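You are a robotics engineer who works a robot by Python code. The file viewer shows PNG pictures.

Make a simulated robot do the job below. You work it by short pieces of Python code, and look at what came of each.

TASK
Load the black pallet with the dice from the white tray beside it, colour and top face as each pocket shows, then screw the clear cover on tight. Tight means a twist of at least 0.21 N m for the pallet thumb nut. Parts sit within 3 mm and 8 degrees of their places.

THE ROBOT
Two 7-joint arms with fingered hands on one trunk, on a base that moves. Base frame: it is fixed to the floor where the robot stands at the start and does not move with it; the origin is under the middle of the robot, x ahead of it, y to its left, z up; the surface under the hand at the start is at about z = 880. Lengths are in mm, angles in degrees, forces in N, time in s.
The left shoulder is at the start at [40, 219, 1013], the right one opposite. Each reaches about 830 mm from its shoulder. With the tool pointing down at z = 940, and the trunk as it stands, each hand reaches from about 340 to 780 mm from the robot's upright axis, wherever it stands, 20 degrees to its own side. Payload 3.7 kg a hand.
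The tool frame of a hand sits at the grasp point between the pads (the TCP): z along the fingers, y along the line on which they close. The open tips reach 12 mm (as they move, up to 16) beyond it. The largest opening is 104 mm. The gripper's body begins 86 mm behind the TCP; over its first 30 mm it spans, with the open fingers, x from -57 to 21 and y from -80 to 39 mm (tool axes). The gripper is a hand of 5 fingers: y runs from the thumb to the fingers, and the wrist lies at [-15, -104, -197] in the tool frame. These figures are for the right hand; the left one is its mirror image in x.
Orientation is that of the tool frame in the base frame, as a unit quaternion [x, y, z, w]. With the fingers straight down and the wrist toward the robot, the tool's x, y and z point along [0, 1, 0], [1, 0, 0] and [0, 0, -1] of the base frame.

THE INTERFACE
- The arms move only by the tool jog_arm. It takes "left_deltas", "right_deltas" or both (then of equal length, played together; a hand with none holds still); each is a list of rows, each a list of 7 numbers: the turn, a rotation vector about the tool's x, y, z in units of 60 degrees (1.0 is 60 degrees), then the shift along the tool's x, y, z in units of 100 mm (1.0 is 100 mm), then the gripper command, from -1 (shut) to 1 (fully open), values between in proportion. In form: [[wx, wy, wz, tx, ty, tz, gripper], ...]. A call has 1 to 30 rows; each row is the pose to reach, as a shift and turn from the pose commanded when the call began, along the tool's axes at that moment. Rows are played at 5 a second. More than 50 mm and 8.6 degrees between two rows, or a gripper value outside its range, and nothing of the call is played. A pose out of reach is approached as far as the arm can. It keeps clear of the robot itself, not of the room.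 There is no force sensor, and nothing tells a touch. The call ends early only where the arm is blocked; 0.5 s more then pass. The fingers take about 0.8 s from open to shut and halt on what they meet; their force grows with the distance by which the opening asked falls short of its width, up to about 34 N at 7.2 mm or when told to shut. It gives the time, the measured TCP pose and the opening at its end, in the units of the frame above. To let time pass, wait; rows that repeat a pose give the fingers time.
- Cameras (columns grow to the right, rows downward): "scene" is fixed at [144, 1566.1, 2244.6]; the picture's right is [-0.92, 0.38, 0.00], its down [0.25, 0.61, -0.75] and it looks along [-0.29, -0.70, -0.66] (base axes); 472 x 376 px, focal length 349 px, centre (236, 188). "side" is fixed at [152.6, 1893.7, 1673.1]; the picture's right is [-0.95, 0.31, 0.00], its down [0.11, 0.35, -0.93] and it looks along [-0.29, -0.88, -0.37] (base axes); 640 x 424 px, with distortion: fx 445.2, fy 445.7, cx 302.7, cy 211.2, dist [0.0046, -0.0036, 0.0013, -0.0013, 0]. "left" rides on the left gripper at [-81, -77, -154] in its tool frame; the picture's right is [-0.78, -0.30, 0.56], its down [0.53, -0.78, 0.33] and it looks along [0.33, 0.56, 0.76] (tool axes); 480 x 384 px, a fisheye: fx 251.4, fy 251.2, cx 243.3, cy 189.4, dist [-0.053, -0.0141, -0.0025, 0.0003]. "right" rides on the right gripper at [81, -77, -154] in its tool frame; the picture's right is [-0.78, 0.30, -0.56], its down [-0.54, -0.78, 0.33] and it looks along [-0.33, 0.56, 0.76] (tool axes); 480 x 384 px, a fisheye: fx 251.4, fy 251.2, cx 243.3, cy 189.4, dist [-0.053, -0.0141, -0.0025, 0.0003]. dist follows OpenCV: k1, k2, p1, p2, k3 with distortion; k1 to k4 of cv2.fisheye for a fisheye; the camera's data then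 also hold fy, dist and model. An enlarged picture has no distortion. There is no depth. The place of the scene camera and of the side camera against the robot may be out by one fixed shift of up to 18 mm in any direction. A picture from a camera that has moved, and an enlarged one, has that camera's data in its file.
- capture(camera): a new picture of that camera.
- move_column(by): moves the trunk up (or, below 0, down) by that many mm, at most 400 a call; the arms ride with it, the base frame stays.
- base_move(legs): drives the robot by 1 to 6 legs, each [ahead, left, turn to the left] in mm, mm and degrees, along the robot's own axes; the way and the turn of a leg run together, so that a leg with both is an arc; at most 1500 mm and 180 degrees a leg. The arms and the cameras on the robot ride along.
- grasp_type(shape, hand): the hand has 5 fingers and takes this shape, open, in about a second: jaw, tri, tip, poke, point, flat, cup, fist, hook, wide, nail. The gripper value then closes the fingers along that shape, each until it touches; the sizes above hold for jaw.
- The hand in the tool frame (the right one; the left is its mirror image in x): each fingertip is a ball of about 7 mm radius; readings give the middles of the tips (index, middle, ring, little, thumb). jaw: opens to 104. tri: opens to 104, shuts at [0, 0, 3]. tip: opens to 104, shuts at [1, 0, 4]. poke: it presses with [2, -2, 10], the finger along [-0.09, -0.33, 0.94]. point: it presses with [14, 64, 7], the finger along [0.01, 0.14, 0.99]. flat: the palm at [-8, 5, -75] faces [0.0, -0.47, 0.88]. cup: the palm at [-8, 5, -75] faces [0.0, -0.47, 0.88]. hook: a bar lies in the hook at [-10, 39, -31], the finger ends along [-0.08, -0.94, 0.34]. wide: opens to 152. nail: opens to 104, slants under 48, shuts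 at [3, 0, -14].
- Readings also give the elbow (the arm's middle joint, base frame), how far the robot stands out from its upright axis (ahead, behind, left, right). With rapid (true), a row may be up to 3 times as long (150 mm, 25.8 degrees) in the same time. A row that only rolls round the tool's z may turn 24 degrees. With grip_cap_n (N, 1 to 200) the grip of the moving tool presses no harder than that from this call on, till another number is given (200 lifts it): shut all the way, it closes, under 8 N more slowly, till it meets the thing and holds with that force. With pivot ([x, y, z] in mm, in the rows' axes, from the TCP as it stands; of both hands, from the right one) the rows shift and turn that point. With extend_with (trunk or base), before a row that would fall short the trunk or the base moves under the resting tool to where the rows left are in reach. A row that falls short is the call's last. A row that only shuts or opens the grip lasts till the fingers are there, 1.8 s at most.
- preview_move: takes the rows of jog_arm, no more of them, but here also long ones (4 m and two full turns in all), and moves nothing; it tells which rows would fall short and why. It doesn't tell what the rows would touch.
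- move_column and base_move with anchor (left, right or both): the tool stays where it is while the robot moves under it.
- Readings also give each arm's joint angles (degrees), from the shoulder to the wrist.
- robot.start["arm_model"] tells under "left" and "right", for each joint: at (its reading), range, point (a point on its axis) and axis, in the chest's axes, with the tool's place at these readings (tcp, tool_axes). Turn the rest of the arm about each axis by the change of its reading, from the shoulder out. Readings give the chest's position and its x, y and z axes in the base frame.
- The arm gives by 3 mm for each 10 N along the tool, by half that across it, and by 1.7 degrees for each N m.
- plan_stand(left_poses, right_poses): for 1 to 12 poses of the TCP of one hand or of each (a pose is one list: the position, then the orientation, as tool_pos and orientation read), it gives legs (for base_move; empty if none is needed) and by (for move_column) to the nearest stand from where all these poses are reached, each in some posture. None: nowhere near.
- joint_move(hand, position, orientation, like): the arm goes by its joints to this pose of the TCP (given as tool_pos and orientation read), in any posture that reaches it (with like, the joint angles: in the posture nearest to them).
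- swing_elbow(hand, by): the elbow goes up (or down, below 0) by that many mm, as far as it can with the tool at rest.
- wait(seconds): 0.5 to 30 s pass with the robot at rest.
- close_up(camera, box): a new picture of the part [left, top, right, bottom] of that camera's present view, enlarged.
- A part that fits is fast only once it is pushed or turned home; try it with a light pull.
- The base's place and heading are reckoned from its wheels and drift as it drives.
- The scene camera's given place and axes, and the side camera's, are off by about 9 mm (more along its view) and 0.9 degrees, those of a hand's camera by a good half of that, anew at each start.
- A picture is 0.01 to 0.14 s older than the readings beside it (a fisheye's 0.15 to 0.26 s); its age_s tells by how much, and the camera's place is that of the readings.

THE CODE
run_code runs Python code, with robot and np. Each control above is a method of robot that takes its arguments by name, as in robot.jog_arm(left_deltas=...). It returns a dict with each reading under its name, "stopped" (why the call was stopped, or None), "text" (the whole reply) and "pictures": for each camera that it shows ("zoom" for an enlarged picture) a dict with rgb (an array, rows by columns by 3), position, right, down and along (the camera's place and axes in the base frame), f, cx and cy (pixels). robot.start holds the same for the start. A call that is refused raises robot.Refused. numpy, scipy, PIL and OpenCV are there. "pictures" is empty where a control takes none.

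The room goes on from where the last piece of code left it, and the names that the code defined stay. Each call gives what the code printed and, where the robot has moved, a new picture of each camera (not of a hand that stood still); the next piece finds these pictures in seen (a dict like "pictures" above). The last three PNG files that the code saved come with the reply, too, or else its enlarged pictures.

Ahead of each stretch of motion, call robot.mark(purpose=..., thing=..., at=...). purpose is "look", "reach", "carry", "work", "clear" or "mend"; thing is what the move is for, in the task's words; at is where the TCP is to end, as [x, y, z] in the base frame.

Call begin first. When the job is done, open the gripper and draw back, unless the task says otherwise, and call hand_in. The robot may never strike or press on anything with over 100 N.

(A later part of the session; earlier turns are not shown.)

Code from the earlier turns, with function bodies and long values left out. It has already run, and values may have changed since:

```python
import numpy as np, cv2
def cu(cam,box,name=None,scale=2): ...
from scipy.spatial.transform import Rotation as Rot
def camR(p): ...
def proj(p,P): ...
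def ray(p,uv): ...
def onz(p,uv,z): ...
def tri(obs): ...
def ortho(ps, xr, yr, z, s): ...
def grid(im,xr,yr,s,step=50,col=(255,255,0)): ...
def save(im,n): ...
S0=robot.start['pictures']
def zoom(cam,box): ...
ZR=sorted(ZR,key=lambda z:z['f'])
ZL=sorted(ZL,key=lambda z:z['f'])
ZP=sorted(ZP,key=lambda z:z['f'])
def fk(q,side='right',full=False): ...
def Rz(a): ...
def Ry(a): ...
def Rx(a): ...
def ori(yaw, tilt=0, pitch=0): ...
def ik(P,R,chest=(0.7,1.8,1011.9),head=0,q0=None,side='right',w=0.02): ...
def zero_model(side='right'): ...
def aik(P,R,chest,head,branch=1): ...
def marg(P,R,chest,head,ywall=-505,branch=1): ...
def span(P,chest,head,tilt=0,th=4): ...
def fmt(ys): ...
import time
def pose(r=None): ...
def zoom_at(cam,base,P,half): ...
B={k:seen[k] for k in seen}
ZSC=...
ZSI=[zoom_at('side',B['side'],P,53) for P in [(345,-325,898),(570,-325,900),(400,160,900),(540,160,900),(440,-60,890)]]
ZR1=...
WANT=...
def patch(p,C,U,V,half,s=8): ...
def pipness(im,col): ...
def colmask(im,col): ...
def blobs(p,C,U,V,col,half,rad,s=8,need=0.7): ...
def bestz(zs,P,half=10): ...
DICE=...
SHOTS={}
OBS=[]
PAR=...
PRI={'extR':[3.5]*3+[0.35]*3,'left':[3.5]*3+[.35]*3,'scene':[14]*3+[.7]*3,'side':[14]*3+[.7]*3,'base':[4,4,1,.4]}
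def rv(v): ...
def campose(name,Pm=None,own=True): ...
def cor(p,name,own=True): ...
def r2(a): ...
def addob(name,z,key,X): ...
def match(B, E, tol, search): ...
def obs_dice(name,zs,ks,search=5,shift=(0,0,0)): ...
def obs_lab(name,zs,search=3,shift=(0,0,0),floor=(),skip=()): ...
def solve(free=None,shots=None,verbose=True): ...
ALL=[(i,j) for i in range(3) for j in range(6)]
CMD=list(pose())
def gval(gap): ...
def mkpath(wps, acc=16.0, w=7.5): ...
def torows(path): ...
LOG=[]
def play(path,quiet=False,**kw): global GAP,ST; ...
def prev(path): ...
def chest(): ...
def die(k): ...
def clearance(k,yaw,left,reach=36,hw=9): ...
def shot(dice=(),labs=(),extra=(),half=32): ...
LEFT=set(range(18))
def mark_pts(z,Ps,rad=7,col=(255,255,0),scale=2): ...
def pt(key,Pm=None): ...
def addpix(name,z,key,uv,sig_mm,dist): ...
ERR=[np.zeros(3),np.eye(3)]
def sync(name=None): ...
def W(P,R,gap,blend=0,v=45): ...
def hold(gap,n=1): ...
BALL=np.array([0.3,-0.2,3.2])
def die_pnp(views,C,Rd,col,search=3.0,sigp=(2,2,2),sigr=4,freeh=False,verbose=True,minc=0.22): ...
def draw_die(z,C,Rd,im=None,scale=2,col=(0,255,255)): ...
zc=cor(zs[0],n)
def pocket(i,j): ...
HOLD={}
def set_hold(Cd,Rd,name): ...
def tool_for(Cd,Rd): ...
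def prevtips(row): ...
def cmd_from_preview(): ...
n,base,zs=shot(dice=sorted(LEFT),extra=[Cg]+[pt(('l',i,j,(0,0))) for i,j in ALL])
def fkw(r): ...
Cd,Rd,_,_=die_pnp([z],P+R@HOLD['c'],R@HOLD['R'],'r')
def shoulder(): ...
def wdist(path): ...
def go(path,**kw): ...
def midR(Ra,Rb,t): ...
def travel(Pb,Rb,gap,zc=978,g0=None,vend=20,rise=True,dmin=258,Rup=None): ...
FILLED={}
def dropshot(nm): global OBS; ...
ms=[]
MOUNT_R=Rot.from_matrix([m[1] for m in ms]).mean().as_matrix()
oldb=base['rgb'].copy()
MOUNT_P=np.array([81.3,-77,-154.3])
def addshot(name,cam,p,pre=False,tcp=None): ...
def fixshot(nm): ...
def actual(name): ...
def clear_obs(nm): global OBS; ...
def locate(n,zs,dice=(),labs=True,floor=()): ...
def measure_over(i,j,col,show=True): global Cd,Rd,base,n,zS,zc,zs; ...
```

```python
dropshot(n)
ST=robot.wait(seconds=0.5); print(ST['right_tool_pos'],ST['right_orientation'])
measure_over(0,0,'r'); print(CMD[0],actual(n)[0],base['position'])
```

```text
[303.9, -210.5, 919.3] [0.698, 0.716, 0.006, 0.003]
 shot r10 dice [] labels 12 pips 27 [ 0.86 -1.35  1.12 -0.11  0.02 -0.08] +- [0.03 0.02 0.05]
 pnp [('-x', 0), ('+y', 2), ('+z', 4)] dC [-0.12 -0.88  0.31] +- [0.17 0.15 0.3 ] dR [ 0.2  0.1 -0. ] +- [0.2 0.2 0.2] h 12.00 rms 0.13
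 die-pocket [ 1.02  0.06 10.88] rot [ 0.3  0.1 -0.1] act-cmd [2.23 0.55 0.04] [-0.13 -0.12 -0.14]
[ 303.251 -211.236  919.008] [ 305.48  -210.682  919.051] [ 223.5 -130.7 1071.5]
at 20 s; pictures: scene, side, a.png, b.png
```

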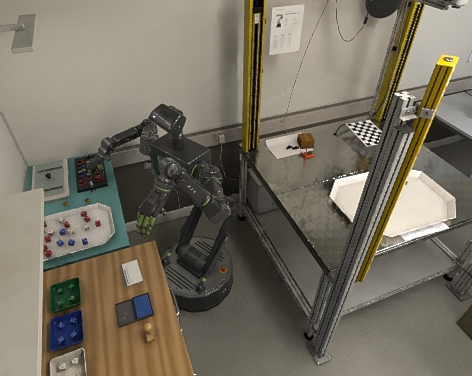

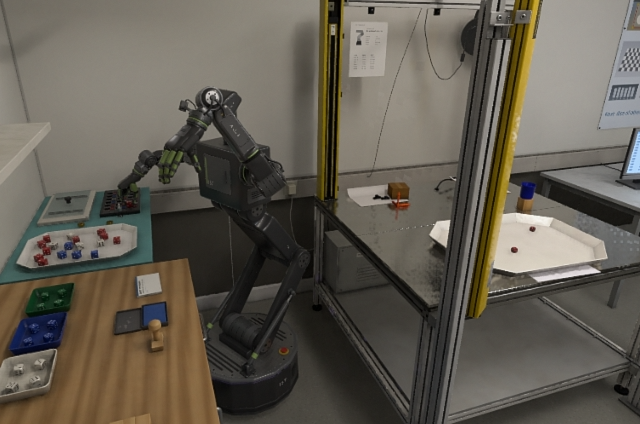

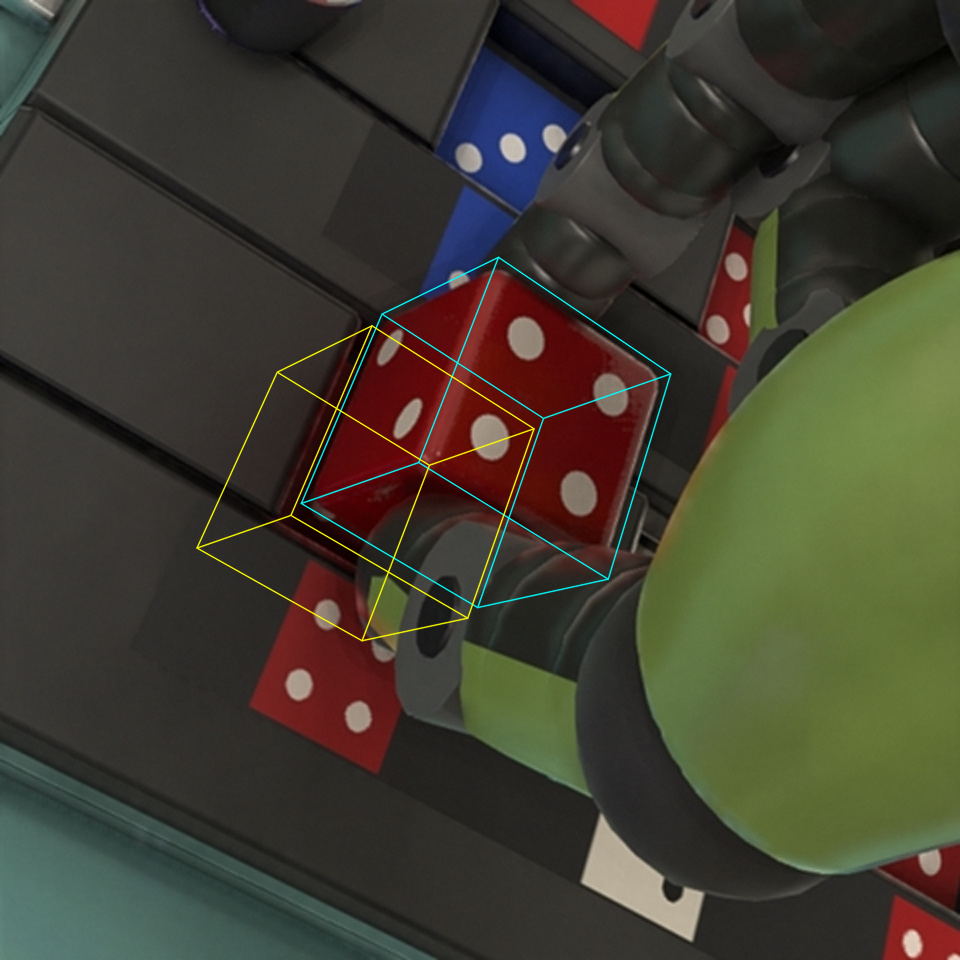

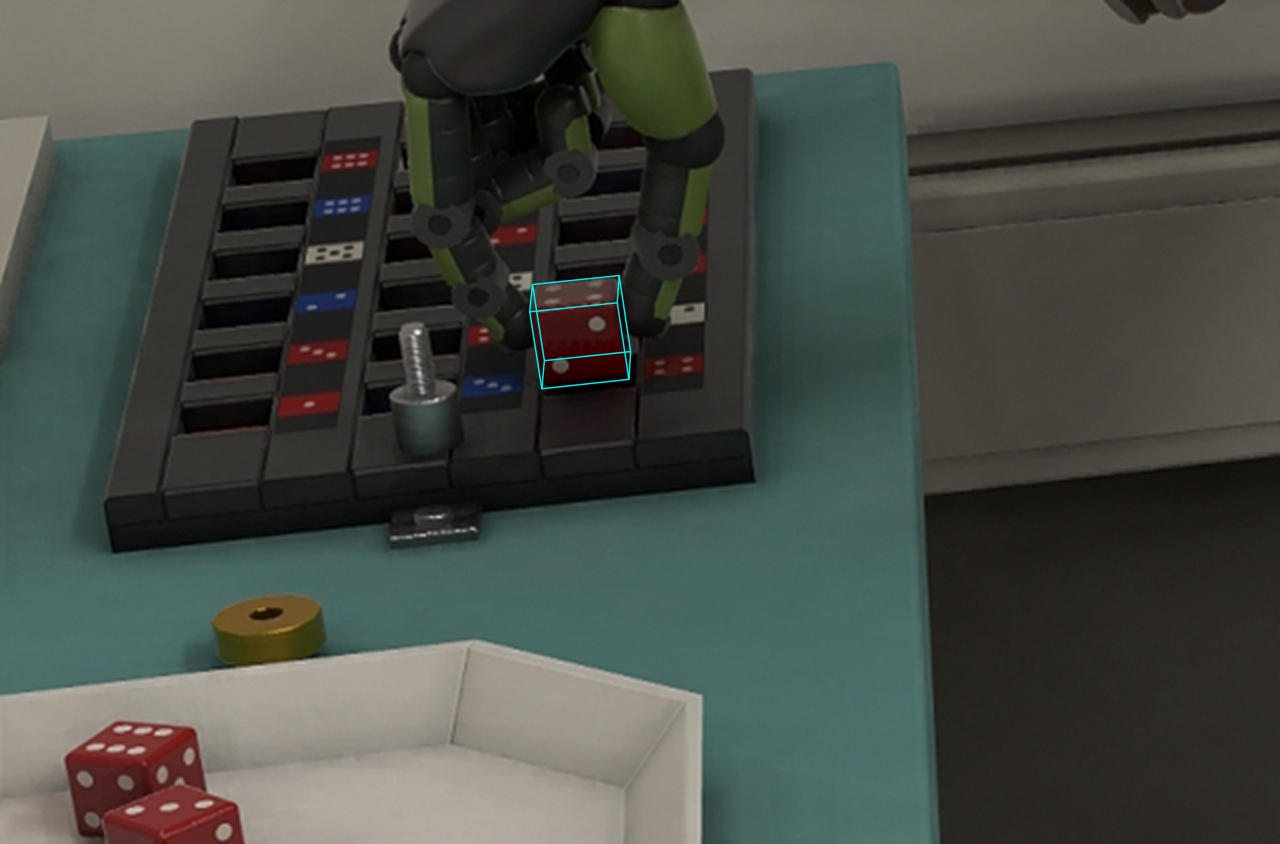

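```python
def pocket_view(zl,i,j,zoff=0,s=14):
    F,ya=pocket(i,j); C=np.r_[F[:2],PAR['lab'][2]+zoff]; z=bestz(zl,C,14) or bestz(zl,C,8)
    if z is None: return np.zeros((36*s+1,36*s+1,3),np.uint8)
    im,ok,g=patch(z,C,-Rz(ya)[:,0],-Rz(ya)[:,1],18,s); im=(255*(np.clip(im,0,255)/255)**0.5*1.3).clip(0,255).astype(np.uint8)
    for a in (-14,-13,-12,12,13,14):
        u=int((18+a)*s); c=(255,255,0) if abs(a)==12 else (0,255,255)
        for t in (8,18,28): cv2.line(im,(u,t*s-8),(u,t*s+8),c,1); cv2.line(im,(t*s-8,u),(t*s+8,u),c,1)
    return im
zl=[cor(z,n) for z in zs]; z0=[cor(z,'r0') for z in ZP]
save(np.vstack([np.hstack([pocket_view(zl,*k) for k in ((2,0),(0,2),(0,3))]),np.hstack([pocket_view(z0,*k) for k in ((2,0),(0,2),(0,3))])]),'a.png')
```

```text
at 20 s; pictures: a.png
```

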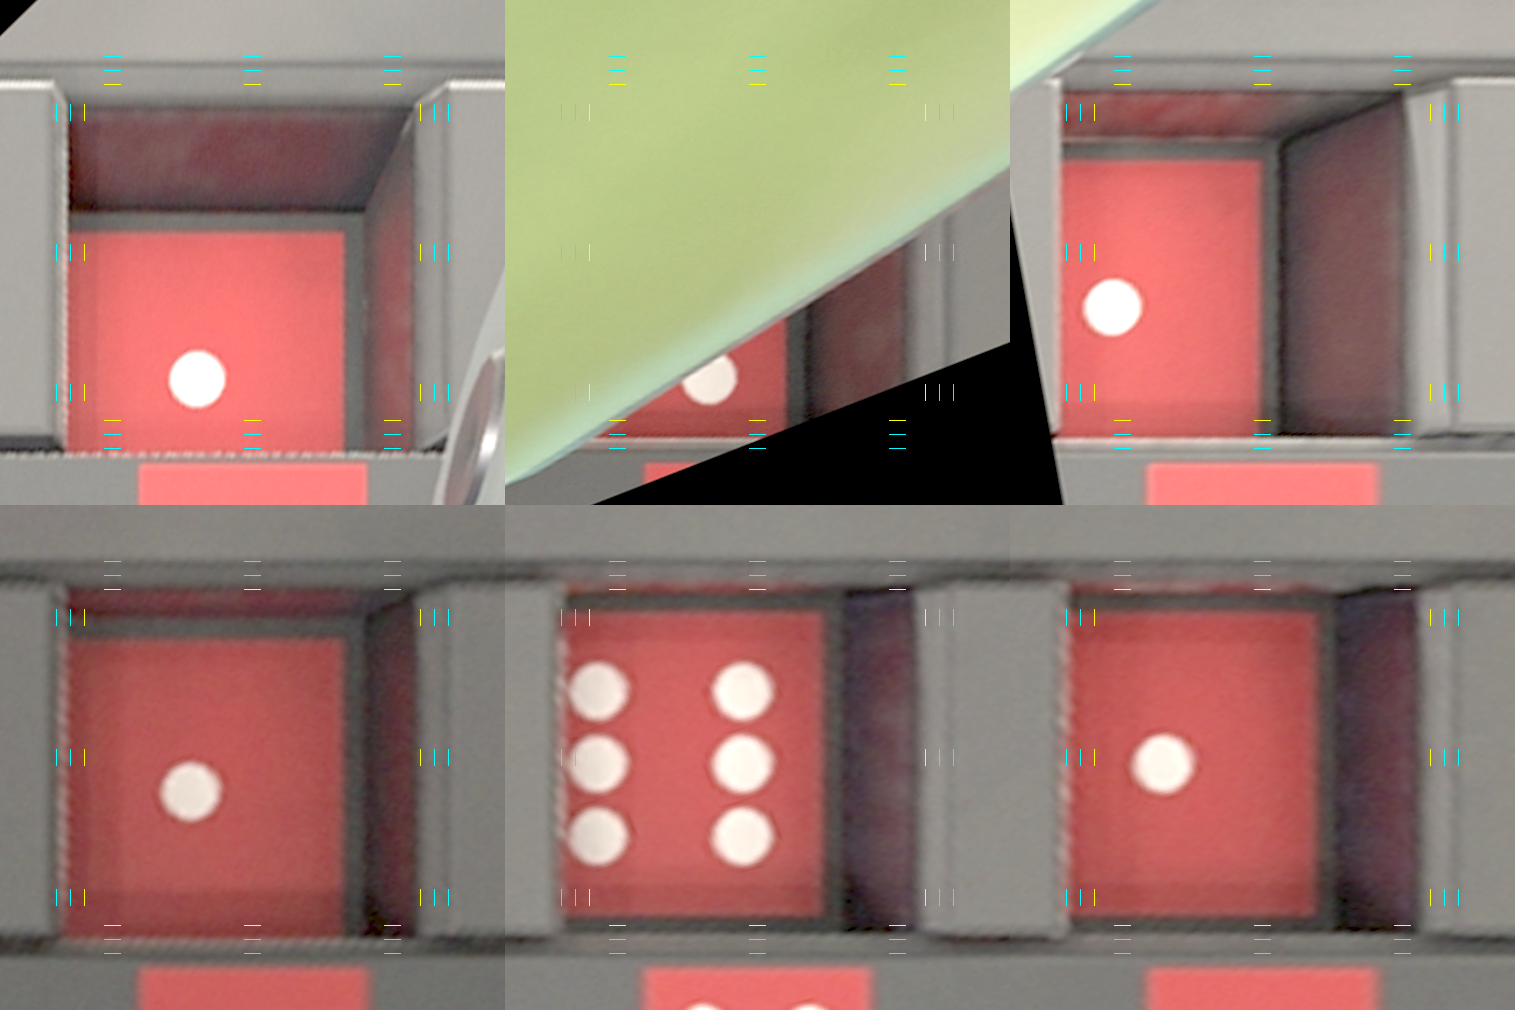

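```python
set_hold(Cd,Rd,n); sync(n)
F,ya=pocket(0,0); Pt,Rt=tool_for(F+[0,0,12+1.5],Rz(ya)); print(Pt,actual(n)[0])
p=mkpath([W(Pt+[0,0,8],Rt,0,2,5),W(Pt,Rt,0,0,4)]); go(p+p[-1:])
measure_over(0,0,'r')
```

```text
[ 304.443 -210.708  909.668] [ 305.48  -210.682  919.051]
t21.1 n4 tcp [ 303.7 -211.1  910.2] err [1.5 0.2 0.6] [ 0.26  0.09 -0.35] gap 18.8 q [ 104  134 -109  136 -125   60 -142] elb [ -60 -374 1107] 
 shot r11 dice [] labels 7 pips 16 [ 1.62  0.47  0.56  0.01  0.   -0.16] +- [0.05 0.03 0.06]
 pnp [('-x', 0), ('+y', 2), ('+z', 4)] dC [ 0.4  -0.62 -0.07] +- [0.17 0.15 0.3 ] dR [-0.3 -0.4  1.5] +- [0.2 0.2 0.2] h 12.00 rms 0.17
 die-pocket [-0.14 -0.2   1.72] rot [-0.1 -0.2  1.4] act-cmd [1.71 0.94 0.34] [ 0.15  0.04 -0.22]
at 21 s; pictures: scene, right, side, a.png, b.png
```

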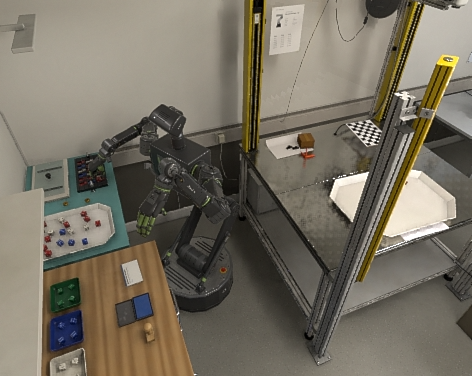

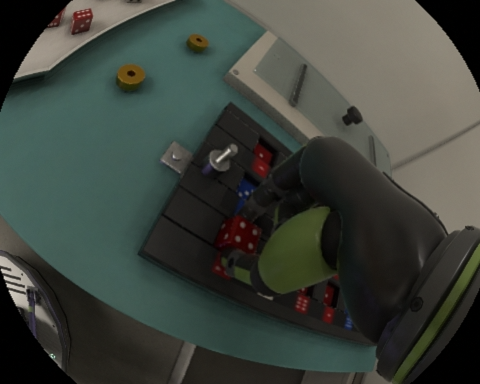

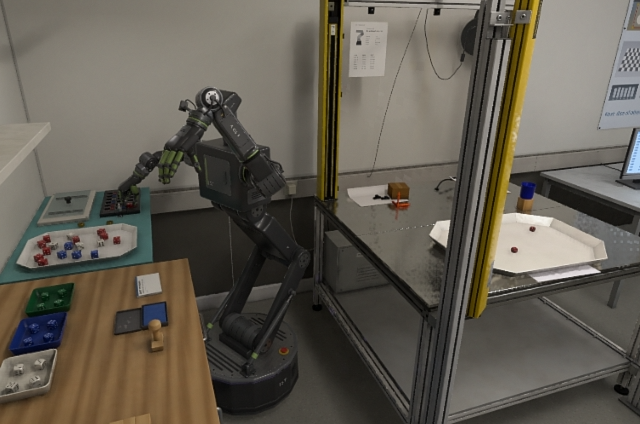

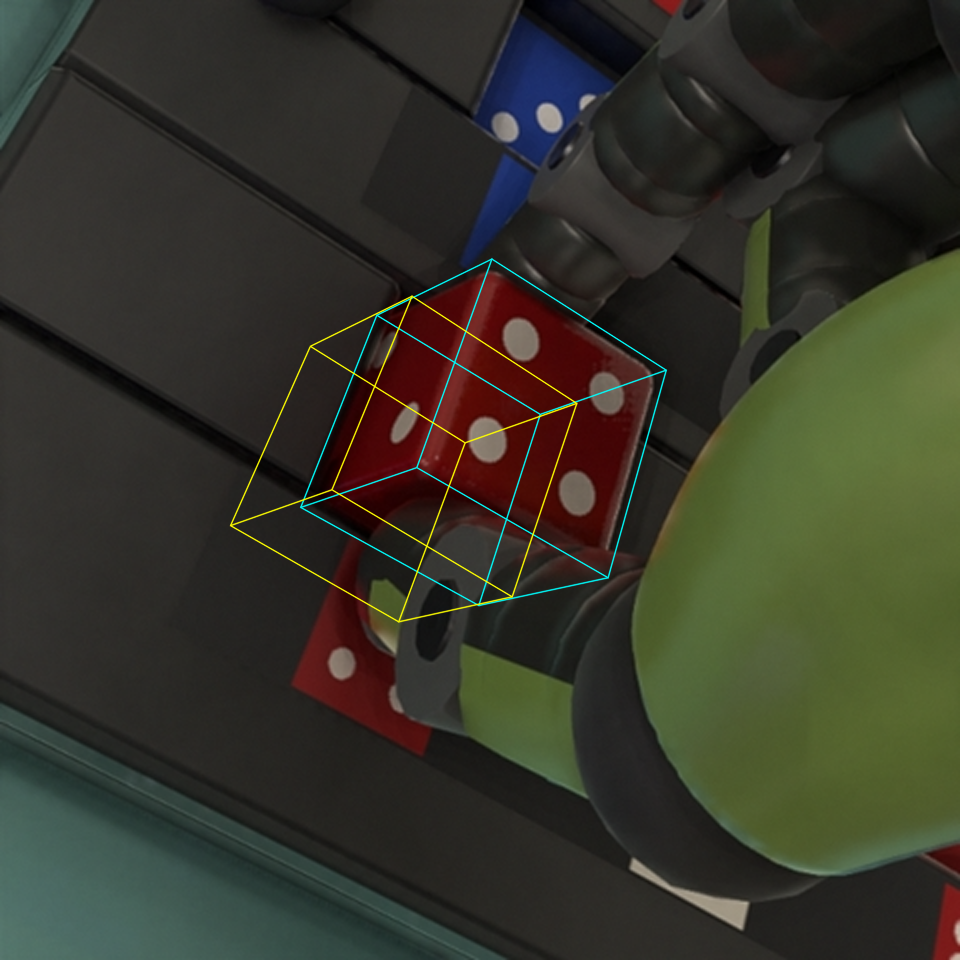

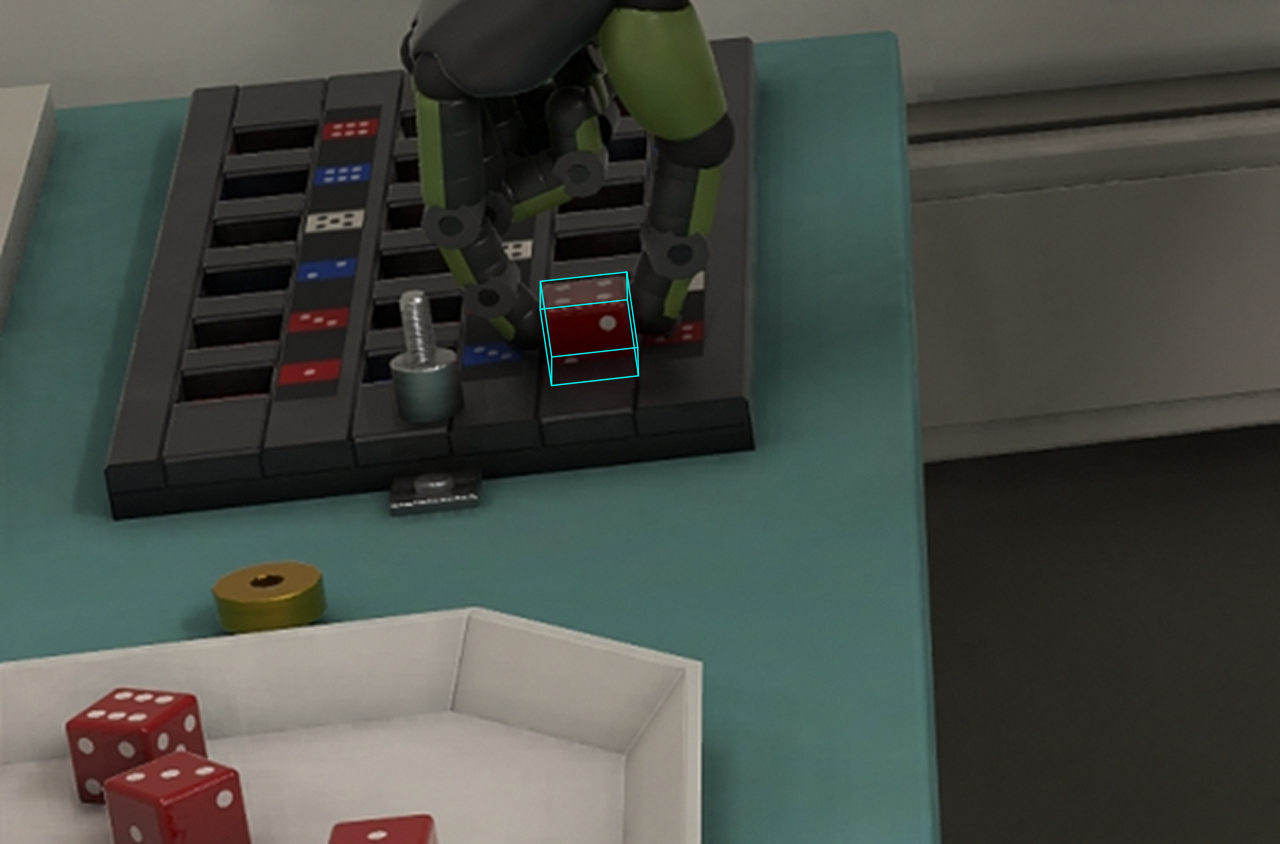

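```python
def face_img(zl,k,side,s=5):
    C,a=die(k); N=Rz(a+90*side)[:,0]; U=np.array([0,0,-1.]); V=np.cross(N,U); F=C+[0,0,-12]+N*12; best=None
    for z in zl:
        v=z['position']-F; L=np.linalg.norm(v); cs=N@v/L
        if cs>0.15 and bestz([z],F,10) is not None:
            sc=cs*z['f']/L
            if best is None or sc>best[0]: best=(sc,z)
    if best is None: return np.zeros((28*s+1,28*s+1,3),np.uint8)
    im=patch(best[1],F,U,V,14,s)[0].clip(0,255).astype(np.uint8).copy(); cv2.putText(im,'%d:%d'%(k,(a+90*side+180)%360-180),(2,14),0,0.5,(0,255,0),1); return im
zl=[cor(z,'r0') for z in ZR]+[cor(z,'l0') for z in ZL]+[cor(z,'r1') for z in ZR1]+[cor(z,'side') for z in ZSI]+[cor(z,'scene') for z in ZSC]
save(np.hstack([np.vstack([face_img(zl,k,s) for s in range(4)]) for k in (2,3,8,4,5,6,11,13,15,16)]),'a.png')
xr=(250,690); yr=(-10,330)
save(grid(ortho([cor(z,'r0') for z in ZR],xr,yr,885.7,3),xr,yr,3),'b.png'); save(grid(ortho([cor(z,'l0') for z in ZL],xr,yr,885.7,3),xr,yr,3),'c.png')
```

```text
at 21 s; pictures: a.png, b.png, c.png
```

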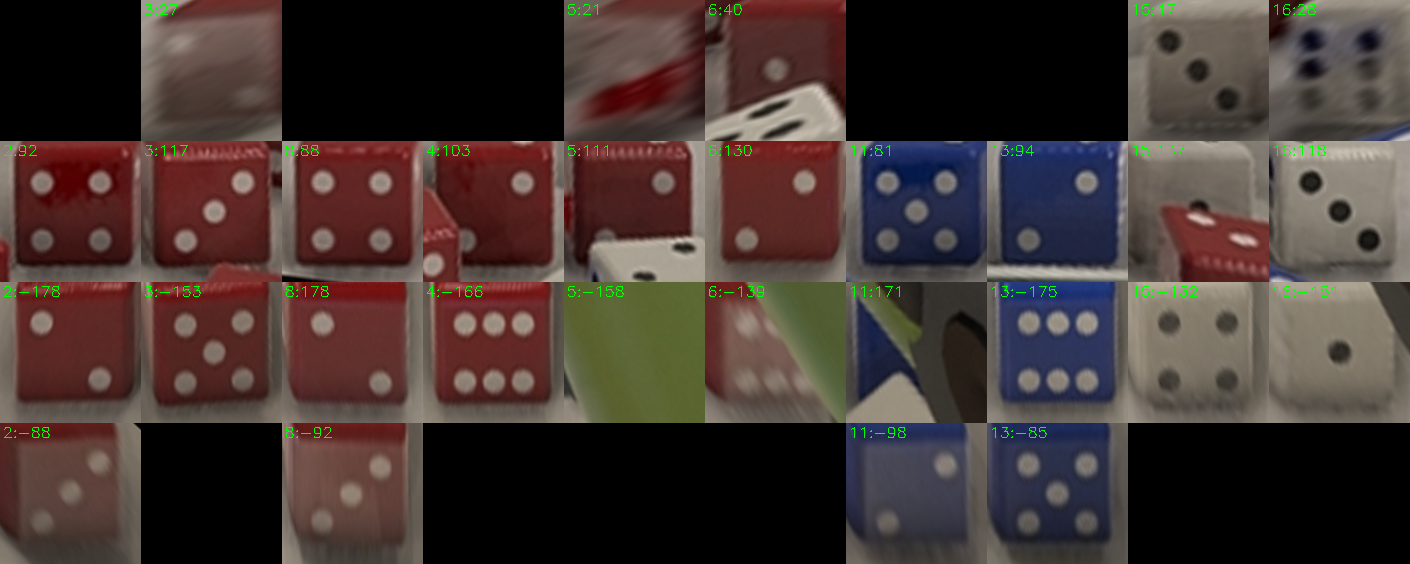

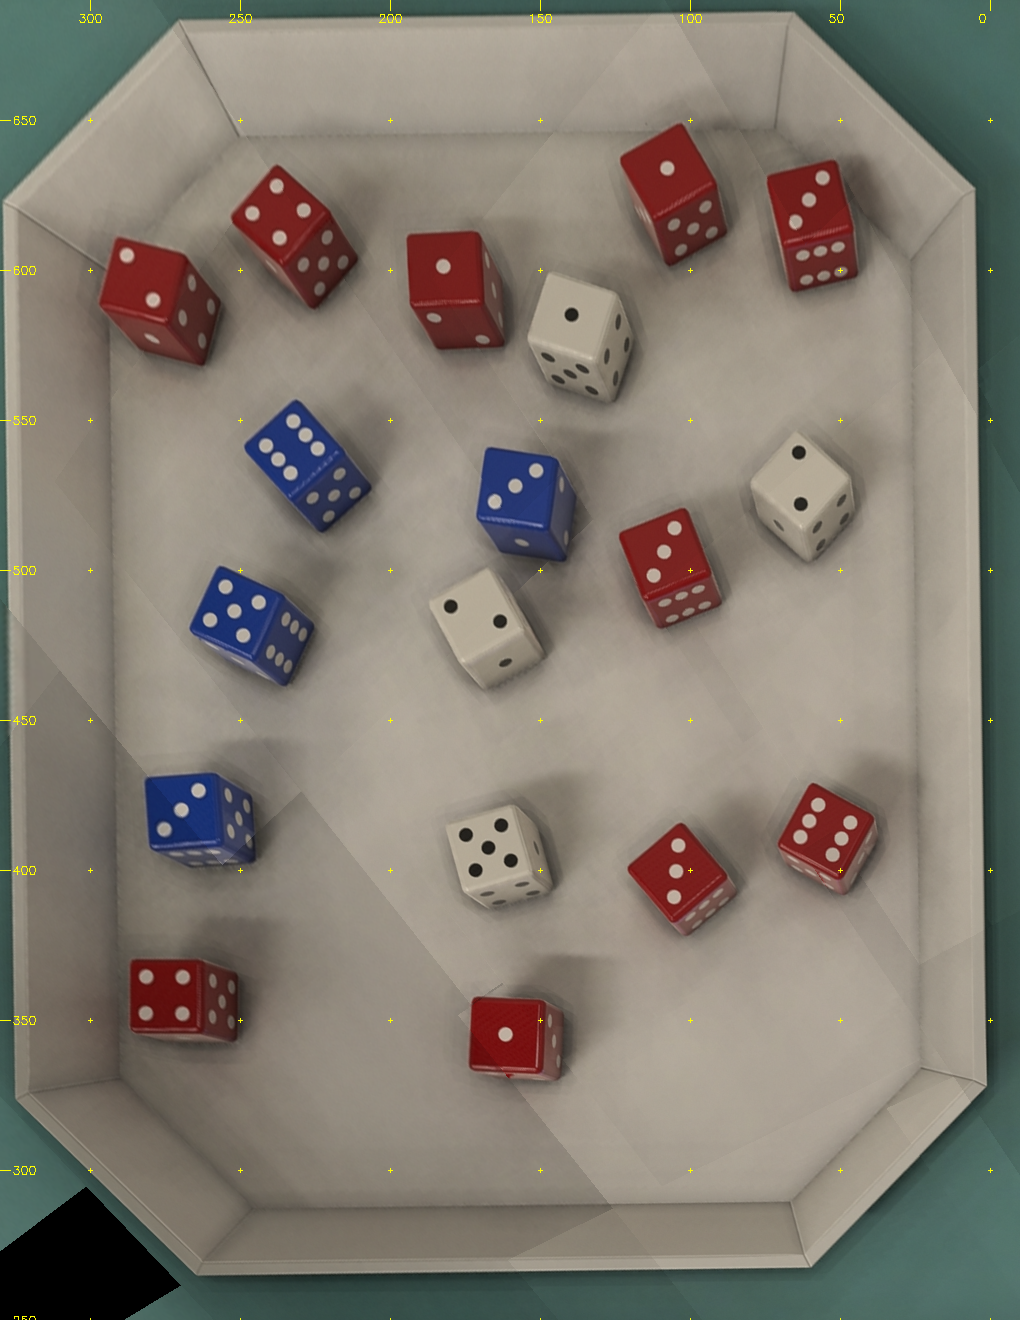

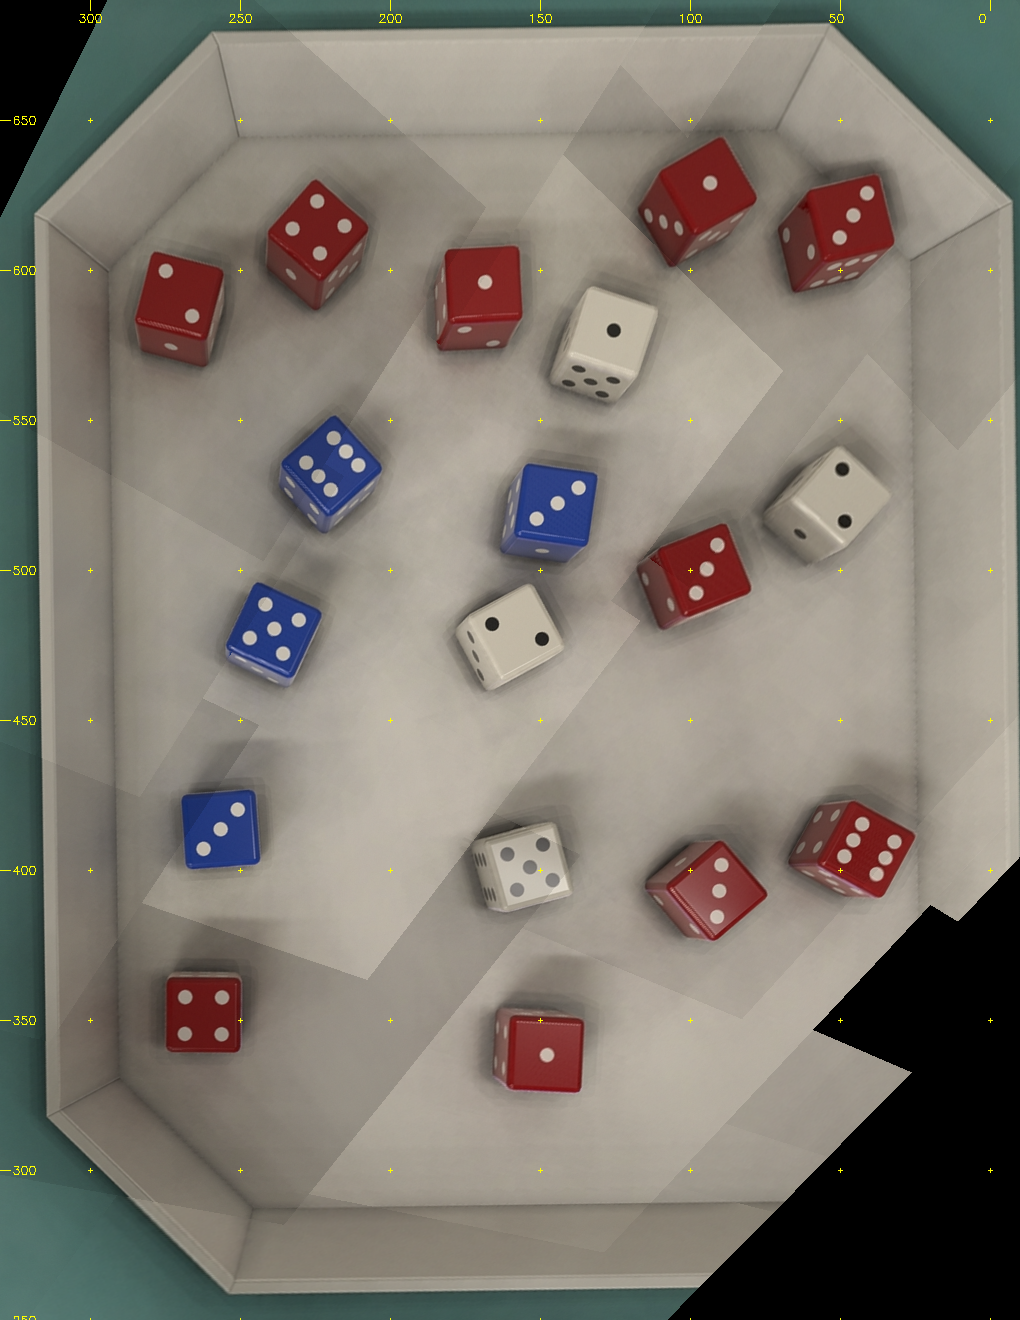

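```python
OCT=np.array([(645,250),(647,71),(603,26),(334,23),(289,66),(287,246),(331,290),(600,294)],float)
def hand_spheres(g):
    h=g/2+7.3
    ch=[[(0,h,3.3,7),(0,h+12,-7.5,7.5),(2,h+21,-28,8.5),(6,48,-68,10)],
        [(0,-h,3,7.5),(0,-h-6,-15,8.5),(0,-h-5,-47,11),(6,-24,-72,18)],
        [(-11,42,-70,10),(-11,36,-26,8.5),(-10,9,-27,7.5),(-9,-4,-47,7)],
        [(-29,38,-72,10),(-28,33,-31,8.5),(-26,7,-34,7.5),(-24,-7,-55,7)],
        [(-47,30,-76,10),(-45,29,-42,8.5),(-39,7,-44,7.5),(-36,-8,-62,7)],
        [(5,25,-88,19),(-38,20,-92,19)],[(0,-20,-110,24),(-33,-20,-110,24)],[(-15,-62,-141,45),(-15,-104,-197,52)],[(81,-77,-154,24),(60,-85,-170,20)]]
    S=[];nm=[]
    for c,name in zip(ch,'index thumb middle ring little palm palm2 wrist cam'.split()):
        c=np.array(c,float)
        for a,b in zip(c[:-1],c[1:]):
            for t in np.linspace(0,1,5): S.append(a+(b-a)*t); nm.append(name)
    return np.array(S),nm
def sdbox(P,C,yaw,half):
    q=np.abs((P-C)@Rz(yaw))-half; return np.linalg.norm(np.maximum(q,0),axis=1)+np.minimum(q.max(1),0)
def sdcyl(P,xy,r,z1):
    q=np.c_[np.linalg.norm(P[:,:2]-xy,axis=1)-r,P[:,2]-z1]; return np.linalg.norm(np.maximum(q,0),axis=1)+np.minimum(q.max(1),0)
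STUD=[np.array([353.,-170.]),np.array([355.,-474.])]
def room(P,R,g,left,filled,ignore=()):
    S,nm=hand_spheres(g); X=P+S[:,:3]@R.T; r=S[:,3]; D={}
    for k in left:
        C,a=die(k); D['d%d'%k]=sdbox(X,C-[0,0,12],a,12)
    for ij in filled:
        F,a=pocket(*ij); D['p%d%d'%ij]=sdbox(X,F+[0,0,12],a,12)
    E=np.roll(OCT,-1,0)-OCT; N=np.c_[-E[:,1],E[:,0]]; N/=np.linalg.norm(N,axis=1)[:,None]; N*=np.sign(((OCT-OCT.mean(0))*N).sum(1))[:,None]
    s=((X[:,None,:2]-OCT)*N).sum(2).max(1); t=np.clip(((s)+(X[:,2]-885.7))/2,0,25); D['traywall']=np.hypot(s-t,X[:,2]-885.7-t)*np.where((s>0)&(s<25)&(X[:,2]-885.7<s),-1,1)
    D['floor']=X[:,2]-np.where(s<0,885.7,882); D['pallet']=sdbox(X,np.array([346,-322,889.2]),0.4,np.array([86,170,10]))
    for i,c in enumerate(STUD): D['stud%d'%i]=np.minimum(sdcyl(X,c,9,917),sdcyl(X,c,3,941))
    D['coverbase']=sdbox(X,np.array([577,-322,895]),0,np.array([103,197,18])); D['knob']=sdcyl(X,np.array([580,-322]),16,945); D['wallx']=700-X[:,0]; D['wally']=X[:,1]+590
    out=sorted(((float((d-r).min()),k,nm[int((d-r).argmin())]) for k,d in D.items() if k not in ignore)); return [(round(a,1),b,c) for a,b,c in out[:2]]
def grasp_pose(k,yaw,tilt=0,off=(0,0,4)):
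    C,a=die(k); R=ori(yaw,tilt); return C-[0,0,12]+np.array(off)-R@BALL,R
def place_pose(i,j,yaw=0,tilt=0,off=(0,0,4)):
    F,a=pocket(i,j); R=ori(yaw+a,tilt); return F+[0,0,13.5]+np.array(off)-R@BALL,R
FILLED={(0,0):9}
seq=[(8,0,0,(0,3)),(7,0,0,(0,2)),(6,0,0,(0,5)),(13,0,0,(1,0)),(12,0,0,(0,4)),(16,0,0,(0,1)),(14,0,15,(1,5)),(0,0,0,(1,3)),(1,0,0,(1,4)),(17,0,0,(2,3)),(10,0,0,(2,4)),(2,0,0,(2,0))]
L=set(LEFT); Fd=set(FILLED)
for k,dy,t,ij in seq:
    a=die(k)[1]+dy; L.discard(k); P,R=grasp_pose(k,a,t); P2,R2=place_pose(*ij,0,t)
    print(k,DICE[k][:2],WANT[ij[0]][ij[1]],'yaw %.0f'%a,room(P,R,34,L,Fd),round(marg(P,R,chest(),30)),'|',room(P2,R2,31,L,Fd),round(marg(P2,R2,chest(),30))); Fd.add(ij)
print(L)
for k,nrm in ((5,-158),(4,-166),(3,-153),(11,-98),(15,-43)):
    for t in (-35,-45,-55):
        o=4*Rz(nrm)[:,0]+[0,0,3]; P,R=grasp_pose(k,nrm+90,t,o); print(k,t,room(P,R,34,L-{k},Fd),round(marg(P,R,chest(),30)))
for ij in ((1,1),(1,2),(2,2),(2,5)):
    for y in (0,-90,90):
        for t in (35,45,55):
            P,R=place_pose(*ij,y,t,3*Rz(y)[:,1]+[0,0,4]); print(ij,y,t,room(P,R,31,L,Fd),round(marg(P,R,chest(),30)))
```

```text
8 ('r', 1) ('r', 1) yaw -2 [(4.3, 'd17', 'index'), (8.7, 'floor', 'thumb')] 21 | [(1.0, 'pallet', 'thumb'), (18.2, 'floor', 'thumb')] 29
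7 ('r', 6) ('r', 6) yaw -29 [(8.7, 'floor', 'thumb'), (11.7, 'd6', 'thumb')] 26 | [(1.0, 'pallet', 'thumb'), (18.2, 'floor', 'thumb')] 21
6 ('r', 3) ('r', 3) yaw 40 [(8.7, 'floor', 'thumb'), (20.1, 'd17', 'index')] 26 | [(1.0, 'pallet', 'thumb'), (9.6, 'stud1', 'ring')] 43
13 ('b', 3) ('b', 3) yaw 4 [(8.7, 'floor', 'thumb'), (12.1, 'd12', 'index')] 37 | [(1.0, 'pallet', 'thumb'), (4.7, 'p00', 'thumb')] 17
12 ('b', 5) ('b', 5) yaw -25 [(-3.8, 'd10', 'index'), (8.7, 'floor', 'thumb')] 32 | [(1.0, 'pallet', 'thumb'), (18.2, 'floor', 'thumb')] 38
16 ('w', 2) ('w', 2) yaw 28 [(6.1, 'd11', 'index'), (8.7, 'floor', 'thumb')] 42 | [(1.0, 'pallet', 'thumb'), (18.2, 'floor', 'thumb')] 14
14 ('w', 1) ('w', 1) yaw -20 [(3.8, 'd3', 'index'), (8.8, 'floor', 'thumb')] 33 | [(1.1, 'pallet', 'thumb'), (4.6, 'p05', 'thumb')] 43
0 ('r', 2) ('r', 2) yaw -15 [(8.7, 'floor', 'thumb'), (13.6, 'd1', 'index')] 29 | [(1.0, 'pallet', 'thumb'), (4.7, 'p03', 'thumb')] 37
1 ('r', 4) ('r', 4) yaw 48 [(8.7, 'floor', 'thumb'), (11.5, 'd2', 'thumb')] 19 | [(1.0, 'pallet', 'thumb'), (4.7, 'p04', 'thumb')] 43
17 ('w', 5) ('w', 5) yaw 15 [(8.7, 'floor', 'thumb'), (46.1, 'd5', 'little')] 30 | [(1.0, 'pallet', 'thumb'), (4.7, 'p13', 'thumb')] 42
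10 ('b', 6) ('b', 6) yaw 42 [(8.7, 'floor', 'thumb'), (29.7, 'd11', 'thumb')] 23 | [(1.0, 'pallet', 'thumb'), (4.7, 'p14', 'thumb')] 42
2 ('r', 1) ('r', 1) yaw 2 [(8.7, 'floor', 'thumb'), (21.4, 'd11', 'thumb')] 44 | [(1.0, 'pallet', 'thumb'), (4.7, 'p10', 'thumb')] 26
{3, 4, 5, 11, 15}
5 -35 [(-1.8, 'd15', 'index'), (7.5, 'floor', 'thumb')] 23
5 -45 [(-1.2, 'd15', 'index'), (6.4, 'floor', 'little')] 21
5 -55 [(-4.7, 'floor', 'little'), (-0.7, 'd15', 'index')] 15
4 -35 [(1.4, 'traywall', 'little'), (7.5, 'floor', 'thumb')] 30
4 -45 [(-6.7, 'traywall', 'little'), (6.2, 'd15', 'little')] 25
4 -55 [(-14.3, 'traywall', 'little'), (-1.9, 'd15', 'little')] 19
3 -35 [(-2.4, 'd4', 'ring'), (7.5, 'floor', 'thumb')] 30
3 -45 [(-4.8, 'd4', 'middle'), (6.4, 'floor', 'little')] 23
3 -55 [(-10.0, 'd4', 'middle'), (-4.7, 'floor', 'little')] 15
11 -35 [(2.0, 'd15', 'little'), (2.4, 'd5', 'ring')] 23
11 -45 [(-5.7, 'd15', 'little'), (-4.0, 'd5', 'ring')] 20
11 -55 [(-9.2, 'd15', 'little'), (-6.1, 'd5', 'ring')] 17
15 -35 [(3.8, 'd4', 'little'), (7.5, 'floor', 'thumb')] 29
15 -45 [(2.9, 'traywall', 'little'), (3.1, 'd4', 'ring')] 33
15 -55 [(-7.8, 'traywall', 'little'), (-4.7, 'floor', 'little')] 16
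(1, 1) 0 35 [(1.2, 'pallet', 'thumb'), (3.7, 'p01', 'thumb')] 11
(1, 1) 0 45 [(1.2, 'pallet', 'thumb'), (3.2, 'p01', 'thumb')] 11
(1, 1) 0 55 [(1.2, 'pallet', 'thumb'), (1.8, 'p20', 'index')] 12
(1, 1) -90 35 [(-1.5, 'p10', 'thumb'), (1.2, 'pallet', 'thumb')] 28
(1, 1) -90 45 [(-2.2, 'p10', 'thumb'), (1.2, 'pallet', 'thumb')] 30
(1, 1) -90 55 [(-5.4, 'coverbase', 'cam'), (-2.7, 'p10', 'thumb')] 31
(1, 1) 90 35 [(-7.1, 'p10', 'index'), (1.2, 'pallet', 'thumb')] 33
(1, 1) 90 45 [(-7.4, 'p10', 'index'), (1.2, 'pallet', 'thumb')] 32
(1, 1) 90 55 [(-7.6, 'p10', 'index'), (1.2, 'pallet', 'thumb')] 29
(1, 2) 0 35 [(1.2, 'pallet', 'thumb'), (3.7, 'p02', 'thumb')] 13
(1, 2) 0 45 [(1.2, 'pallet', 'thumb'), (3.2, 'p02', 'thumb')] 10
(1, 2) 0 55 [(1.2, 'pallet', 'thumb'), (3.0, 'p02', 'thumb')] 13
(1, 2) -90 35 [(-7.1, 'p13', 'index'), (1.2, 'pallet', 'thumb')] 33
(1, 2) -90 45 [(-7.4, 'p13', 'index'), (1.2, 'pallet', 'thumb')] 35
(1, 2) -90 55 [(-7.6, 'p13', 'index'), (-5.4, 'coverbase', 'cam')] 33
(1, 2) 90 35 [(-1.5, 'p13', 'thumb'), (1.2, 'pallet', 'thumb')] 31
(1, 2) 90 45 [(-2.2, 'p13', 'thumb'), (1.2, 'pallet', 'thumb')] 30
(1, 2) 90 55 [(-2.7, 'p13', 'thumb'), (1.2, 'pallet', 'thumb')] 26
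(2, 2) 0 35 [(1.2, 'pallet', 'thumb'), (18.4, 'floor', 'thumb')] 18
(2, 2) 0 45 [(1.2, 'pallet', 'thumb'), (18.4, 'floor', 'thumb')] 16
(2, 2) 0 55 [(1.2, 'pallet', 'thumb'), (17.0, 'p20', 'thumb')] 17
(2, 2) -90 35 [(-7.1, 'p23', 'index'), (1.2, 'pallet', 'thumb')] 38
(2, 2) -90 45 [(-7.4, 'p23', 'index'), (1.2, 'pallet', 'thumb')] 32
(2, 2) -90 55 [(-7.6, 'p23', 'index'), (-5.4, 'coverbase', 'cam')] 18
(2, 2) 90 35 [(-1.5, 'p23', 'thumb'), (1.2, 'pallet', 'thumb')] 33
(2, 2) 90 45 [(-2.2, 'p23', 'thumb'), (1.2, 'pallet', 'thumb')] 32
(2, 2) 90 55 [(-2.7, 'p23', 'thumb'), (1.2, 'pallet', 'thumb')] 30
(2, 5) 0 35 [(1.2, 'pallet', 'thumb'), (3.7, 'p15', 'thumb')] 22
(2, 5) 0 45 [(1.2, 'pallet', 'thumb'), (3.2, 'p15', 'thumb')] 9
(2, 5) 0 55 [(-3.1, 'p01', 'cam'), (1.2, 'pallet', 'thumb')] 2
(2, 5) -90 35 [(-1.5, 'p24', 'thumb'), (1.2, 'pallet', 'thumb')] 36
(2, 5) -90 45 [(-2.2, 'p24', 'thumb'), (-1.3, 'knob', 'cam')] -99
(2, 5) -90 55 [(-10.5, 'knob', 'cam'), (-5.4, 'coverbase', 'cam')] -99
(2, 5) 90 35 [(-7.1, 'p24', 'index'), (1.2, 'pallet', 'thumb')] -99
(2, 5) 90 45 [(-7.4, 'p24', 'index'), (1.2, 'pallet', 'thumb')] -99
(2, 5) 90 55 [(-7.6, 'p24', 'index'), (-0.0, 'stud1', 'thumb')] -99
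at 21 s; pictures: none, as the robot has not moved
```

```python
ERRS={'tray':[], 'pal':[]}
ERRS['pal'].append((actual(n)[0]-CMD[0],Rot.from_matrix(actual(n)[1]@CMD[1].T).as_rotvec(degrees=True)))
def use_err(reg):
    e=ERRS[reg][-5:]
    ERR[0]=np.mean([x[0] for x in e],0) if e else np.zeros(3); ERR[1]=rv(np.mean([x[1] for x in e],0)) if e else np.eye(3)
def note_err(reg,name):
    sync(name); ERRS[reg].append((ERR[0].copy(),Rot.from_matrix(ERR[1]).as_rotvec(degrees=True))); print(' act-cmd',ERR[0].round(1),ERRS[reg][-1][1].round(2))
CN={'r':'red','b':'blue','w':'white'}
def check_path(p,left,filled,ignore=(),lo=0.5):
    worst=min(((room(P+ERR[0],R,max(g,24),left,filled,ignore)[0],i) for i,(P,R,g) in enumerate(p)))
    if worst[0][0]<lo: raise RuntimeError('too near %s'%(worst,))
    return worst
def let_go(gap=31):
    robot.mark(purpose='clear',thing='die in its pocket',at=list(map(float,CMD[0])))
    play(hold(gap),quiet=True)
def approach(k,yaw,tilt=0,off=(0,0,4.3),gap=34,zc=972,path=None):
    G,R=grasp_pose(k,yaw,tilt,off); JOB.update(k=k,yaw=yaw,tilt=tilt,off=off,gap=gap)
    robot.mark(purpose='reach',thing='%s die showing %d in the white tray'%(CN[DICE[k][0]],DICE[k][1]),at=list(map(float,G)))
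    use_err('tray'); w=W(G+[0,0,20],R,gap); p=path(w) if path else travel(w[0],w[1],gap,zc)
    print(' path',len(p),check_path(p[1:],LEFT,FILLED)); go(p+p[-1:])
    look_tray(k)
def look_tray(k):
    global n,base,zs
    near=sorted(LEFT,key=lambda j:np.linalg.norm(die(j)[0]-die(k)[0]))
    n,base,zs=shot(dice=near); cnt=locate(n,zs,dice=near,labs=False); note_err('tray',n)
    C,a=die(k); zc=cor(zs[0],n); Cd,Rd,m,sd=die_pnp([zc],C-[0,0,12],Rz(a),DICE[k][0],sigp=(1,1,0.05),sigr=1)
    if m<1 or np.linalg.norm(Cd-C+[0,0,12])>1.5: raise RuntimeError('die not where expected')
def grab(show=False,cap=10):
    global n,base,zs,Cd,Rd,zc
    k=JOB['k']; G,R=grasp_pose(k,JOB['yaw'],JOB['tilt'],JOB['off']); g=JOB['gap']
    p=mkpath([W(G+[0,0,11],R,g,4,10),W(G,R,g,0,9)]); go(p+[(p[-1][0],p[-1][1],0)],grip_cap_n=cap)
    if not 16.5<ST['right_finger_gap']<24: raise RuntimeError('gap')
    LEFT.discard(k); C,a=die(k); near=sorted(LEFT,key=lambda j:np.linalg.norm(die(j)[0]-C))[:9]
    n,base,zs=shot(dice=[k]+near); locate(n,zs,dice=near,labs=False); sync(n); zc=cor(zs[0],n)
    Cd,Rd,m,sd=die_pnp([zc],C-[0,0,12],Rz(a),DICE[k][0],sigp=(1.5,1.5,0.5),sigr=1.5); set_hold(Cd,Rd,n); print(' in hand',HOLD['c'].round(1))
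    if show: save(draw_die(zc,Cd,Rd),'c.png')
    if m<1: raise RuntimeError('no pips')
def die_target(i,j,yaw=0,tilt=0):
    F,ya=pocket(i,j); Rn=ori(yaw+ya,tilt)@HOLD['R']; S=np.round(Rz(-ya)@Rn)
    assert abs(np.linalg.det(S)-1)<1e-6
    return F,Rz(ya)@S
def carry(i,j,yaw=0,tilt=0,zc=978,path=None,show=True):
    k=JOB['k']; F,Rd_=die_target(i,j,yaw,tilt); JOB.update(ij=(i,j),Rd=Rd_)
    Pt,Rt=tool_for(np.r_[F[:2],PAR['lab'][2]+12+5],Rd_); c,v=WANT[i][j]; assert c==DICE[k][0] and (tilt>30 or v==DICE[k][1])
    robot.mark(purpose='carry',thing='%s die to the pallet pocket showing %s %d'%(CN[c],CN[c],v),at=list(map(float,Pt-[0,0,12.5])))
    use_err('pal'); w=W(Pt,Rt,0); p=path(w) if path else travel(w[0],w[1],0,zc)
    print(' path',len(p),check_path(p[1:],LEFT,FILLED)); go(p+p[-1:])
    look_pal(show); note_err('pal',n)
def look_pal(show=True,sp=0.7):
    global n,base,zs,Cd,Rd,zc,zS
    i,j=JOB['ij']; P,R=pose(); Cg=P+R@HOLD['c']; near=sorted(ALL,key=lambda k:np.linalg.norm(pt(('l',*k,(0,0)))-Cg))
    n,base,zs=shot(extra=[Cg]+[pt(('l',a,b,(0,0))) for a,b in near]); k0=locate(n,zs,floor=[k for k in ALL if k!=(i,j) and k not in FILLED])
    P,R=actual(n); zc=cor(zs[0],n)
    Cd,Rd,k,sd=die_pnp([zc],P+R@HOLD['c'],R@HOLD['R'],DICE[JOB['k']][0],sigp=(sp,)*3,sigr=2)
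    F,ya=pocket(i,j); JOB['rel']=Cd-F-[0,0,12]; JOB['rot']=Rot.from_matrix(Rd@JOB['Rd'].T).as_rotvec(degrees=True); print(' die-pocket',JOB['rel'].round(2),'rot',JOB['rot'].round(1))
    if show:
        z=cor(zoom_at('right',cor(base,n),Cd,62),n); zS=cor(zoom_at('side',B['side'],Cg,40),'side')
        save(np.hstack([draw_die(z,F+[0,0,PAR['flo'][2]-12],Rz(ya),draw_die(z,Cd,Rd),col=(255,255,0))[60:908],draw_die(zS,Cd,Rd)[:,200:1000]]),'a.png' if show is True else show)
    if k0<6 or k<1 or np.abs(PAR['s_'+n][:3]).max()>4: raise RuntimeError('weak fit')
    set_hold(Cd,Rd,n); sync(n)
def insert(show='b.png'):
    i,j=JOB['ij']; F,ya=pocket(i,j); Pt,Rt=tool_for(F+[0,0,12+1.3],JOB['Rd'])
    # keep the fingertips off the pallet's top
    low=min((Pt+Rt@np.array([0,s*17,3.3]))[2] for s in(1,-1))-7.5-PAR['lab'][2]
    if low<0.5: Pt=Pt+[0,0,0.5-low]
    p=mkpath([W(np.r_[Pt[:2],Pt[2]+9.5],Rt,0,1.5,4),W(Pt,Rt,0,0,5)]); go(p+p[-1:])
    look_pal(show)
    if JOB['rel'][2]>4.5 or np.abs(JOB['rel'][:2]).max()>1.6 or np.abs(JOB['rot']).max()>6: raise RuntimeError('not seated')
    FILLED[(i,j)]=JOB['k']
JOB={}
let_go(); approach(8,die(8)[1]); grab(show=True)
zC=zoom_at('scene',B['scene'],(345,-325,898),39); save(cv2.resize(zC['rgb'],None,fx=2,fy=2,interpolation=cv2.INTER_CUBIC),'a.png')
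```

```text
path 14 ((9.9, 'd8', 'thumb'), 12)
t26.2 n15 tcp [342.4 153.3 923.6] err [ 0.1 -0.4 -1.6] [ 0.08 -0.24 -0.27] gap 32.5 q [  94   47 -104  124 -129   93  -68] elb [ 301 -138 1181] 
 shot r12 dice [8, 17, 13, 16, 12, 5, 11, 10, 14, 2, 0, 1, 3, 4] labels 0 pips 39 [ 0.38  0.9  -0.76  0.12  0.05 -0.04] +- [0.03 0.02 0.05]
 act-cmd [ 0.3  1.3 -2.1] [ 0.06 -0.2  -0.12]
 pnp [('-x', 0), ('+y', 2), ('+z', 1)] dC [ 0.03  0.08 -0.  ] +- [0.14 0.14 0.05] dR [-0. -0. -1.] +- [0.7 0.6 0.4] h 12.00 rms 0.20
t28.5 n4 tcp [342.2 151.4 906.2] err [ 0.1 -0.9 -1.1] [-0.25  0.29 -0.22] gap 18.2 q [  92   47 -106  124 -130   91  -67] elb [ 301 -138 1171] 
 shot r13 dice [17, 13, 16, 12, 5, 11, 10] labels 0 pips 27 [-0.29 -0.53 -0.4   0.04  0.14 -0.05] +- [0.04 0.03 0.06]
 pnp [('-x', 0), ('+y', 3), ('+z', 1)] dC [-2.55  0.12  0.08] +- [0.16 0.15 0.36] dR [-0.1 -0.6  0.6] +- [0.4 0.3 0.3] h 12.00 rms 0.12
 in hand [ 2.1 -1.7  8.9]
at 28 s; pictures: scene, right, side, c.png, a.png
```

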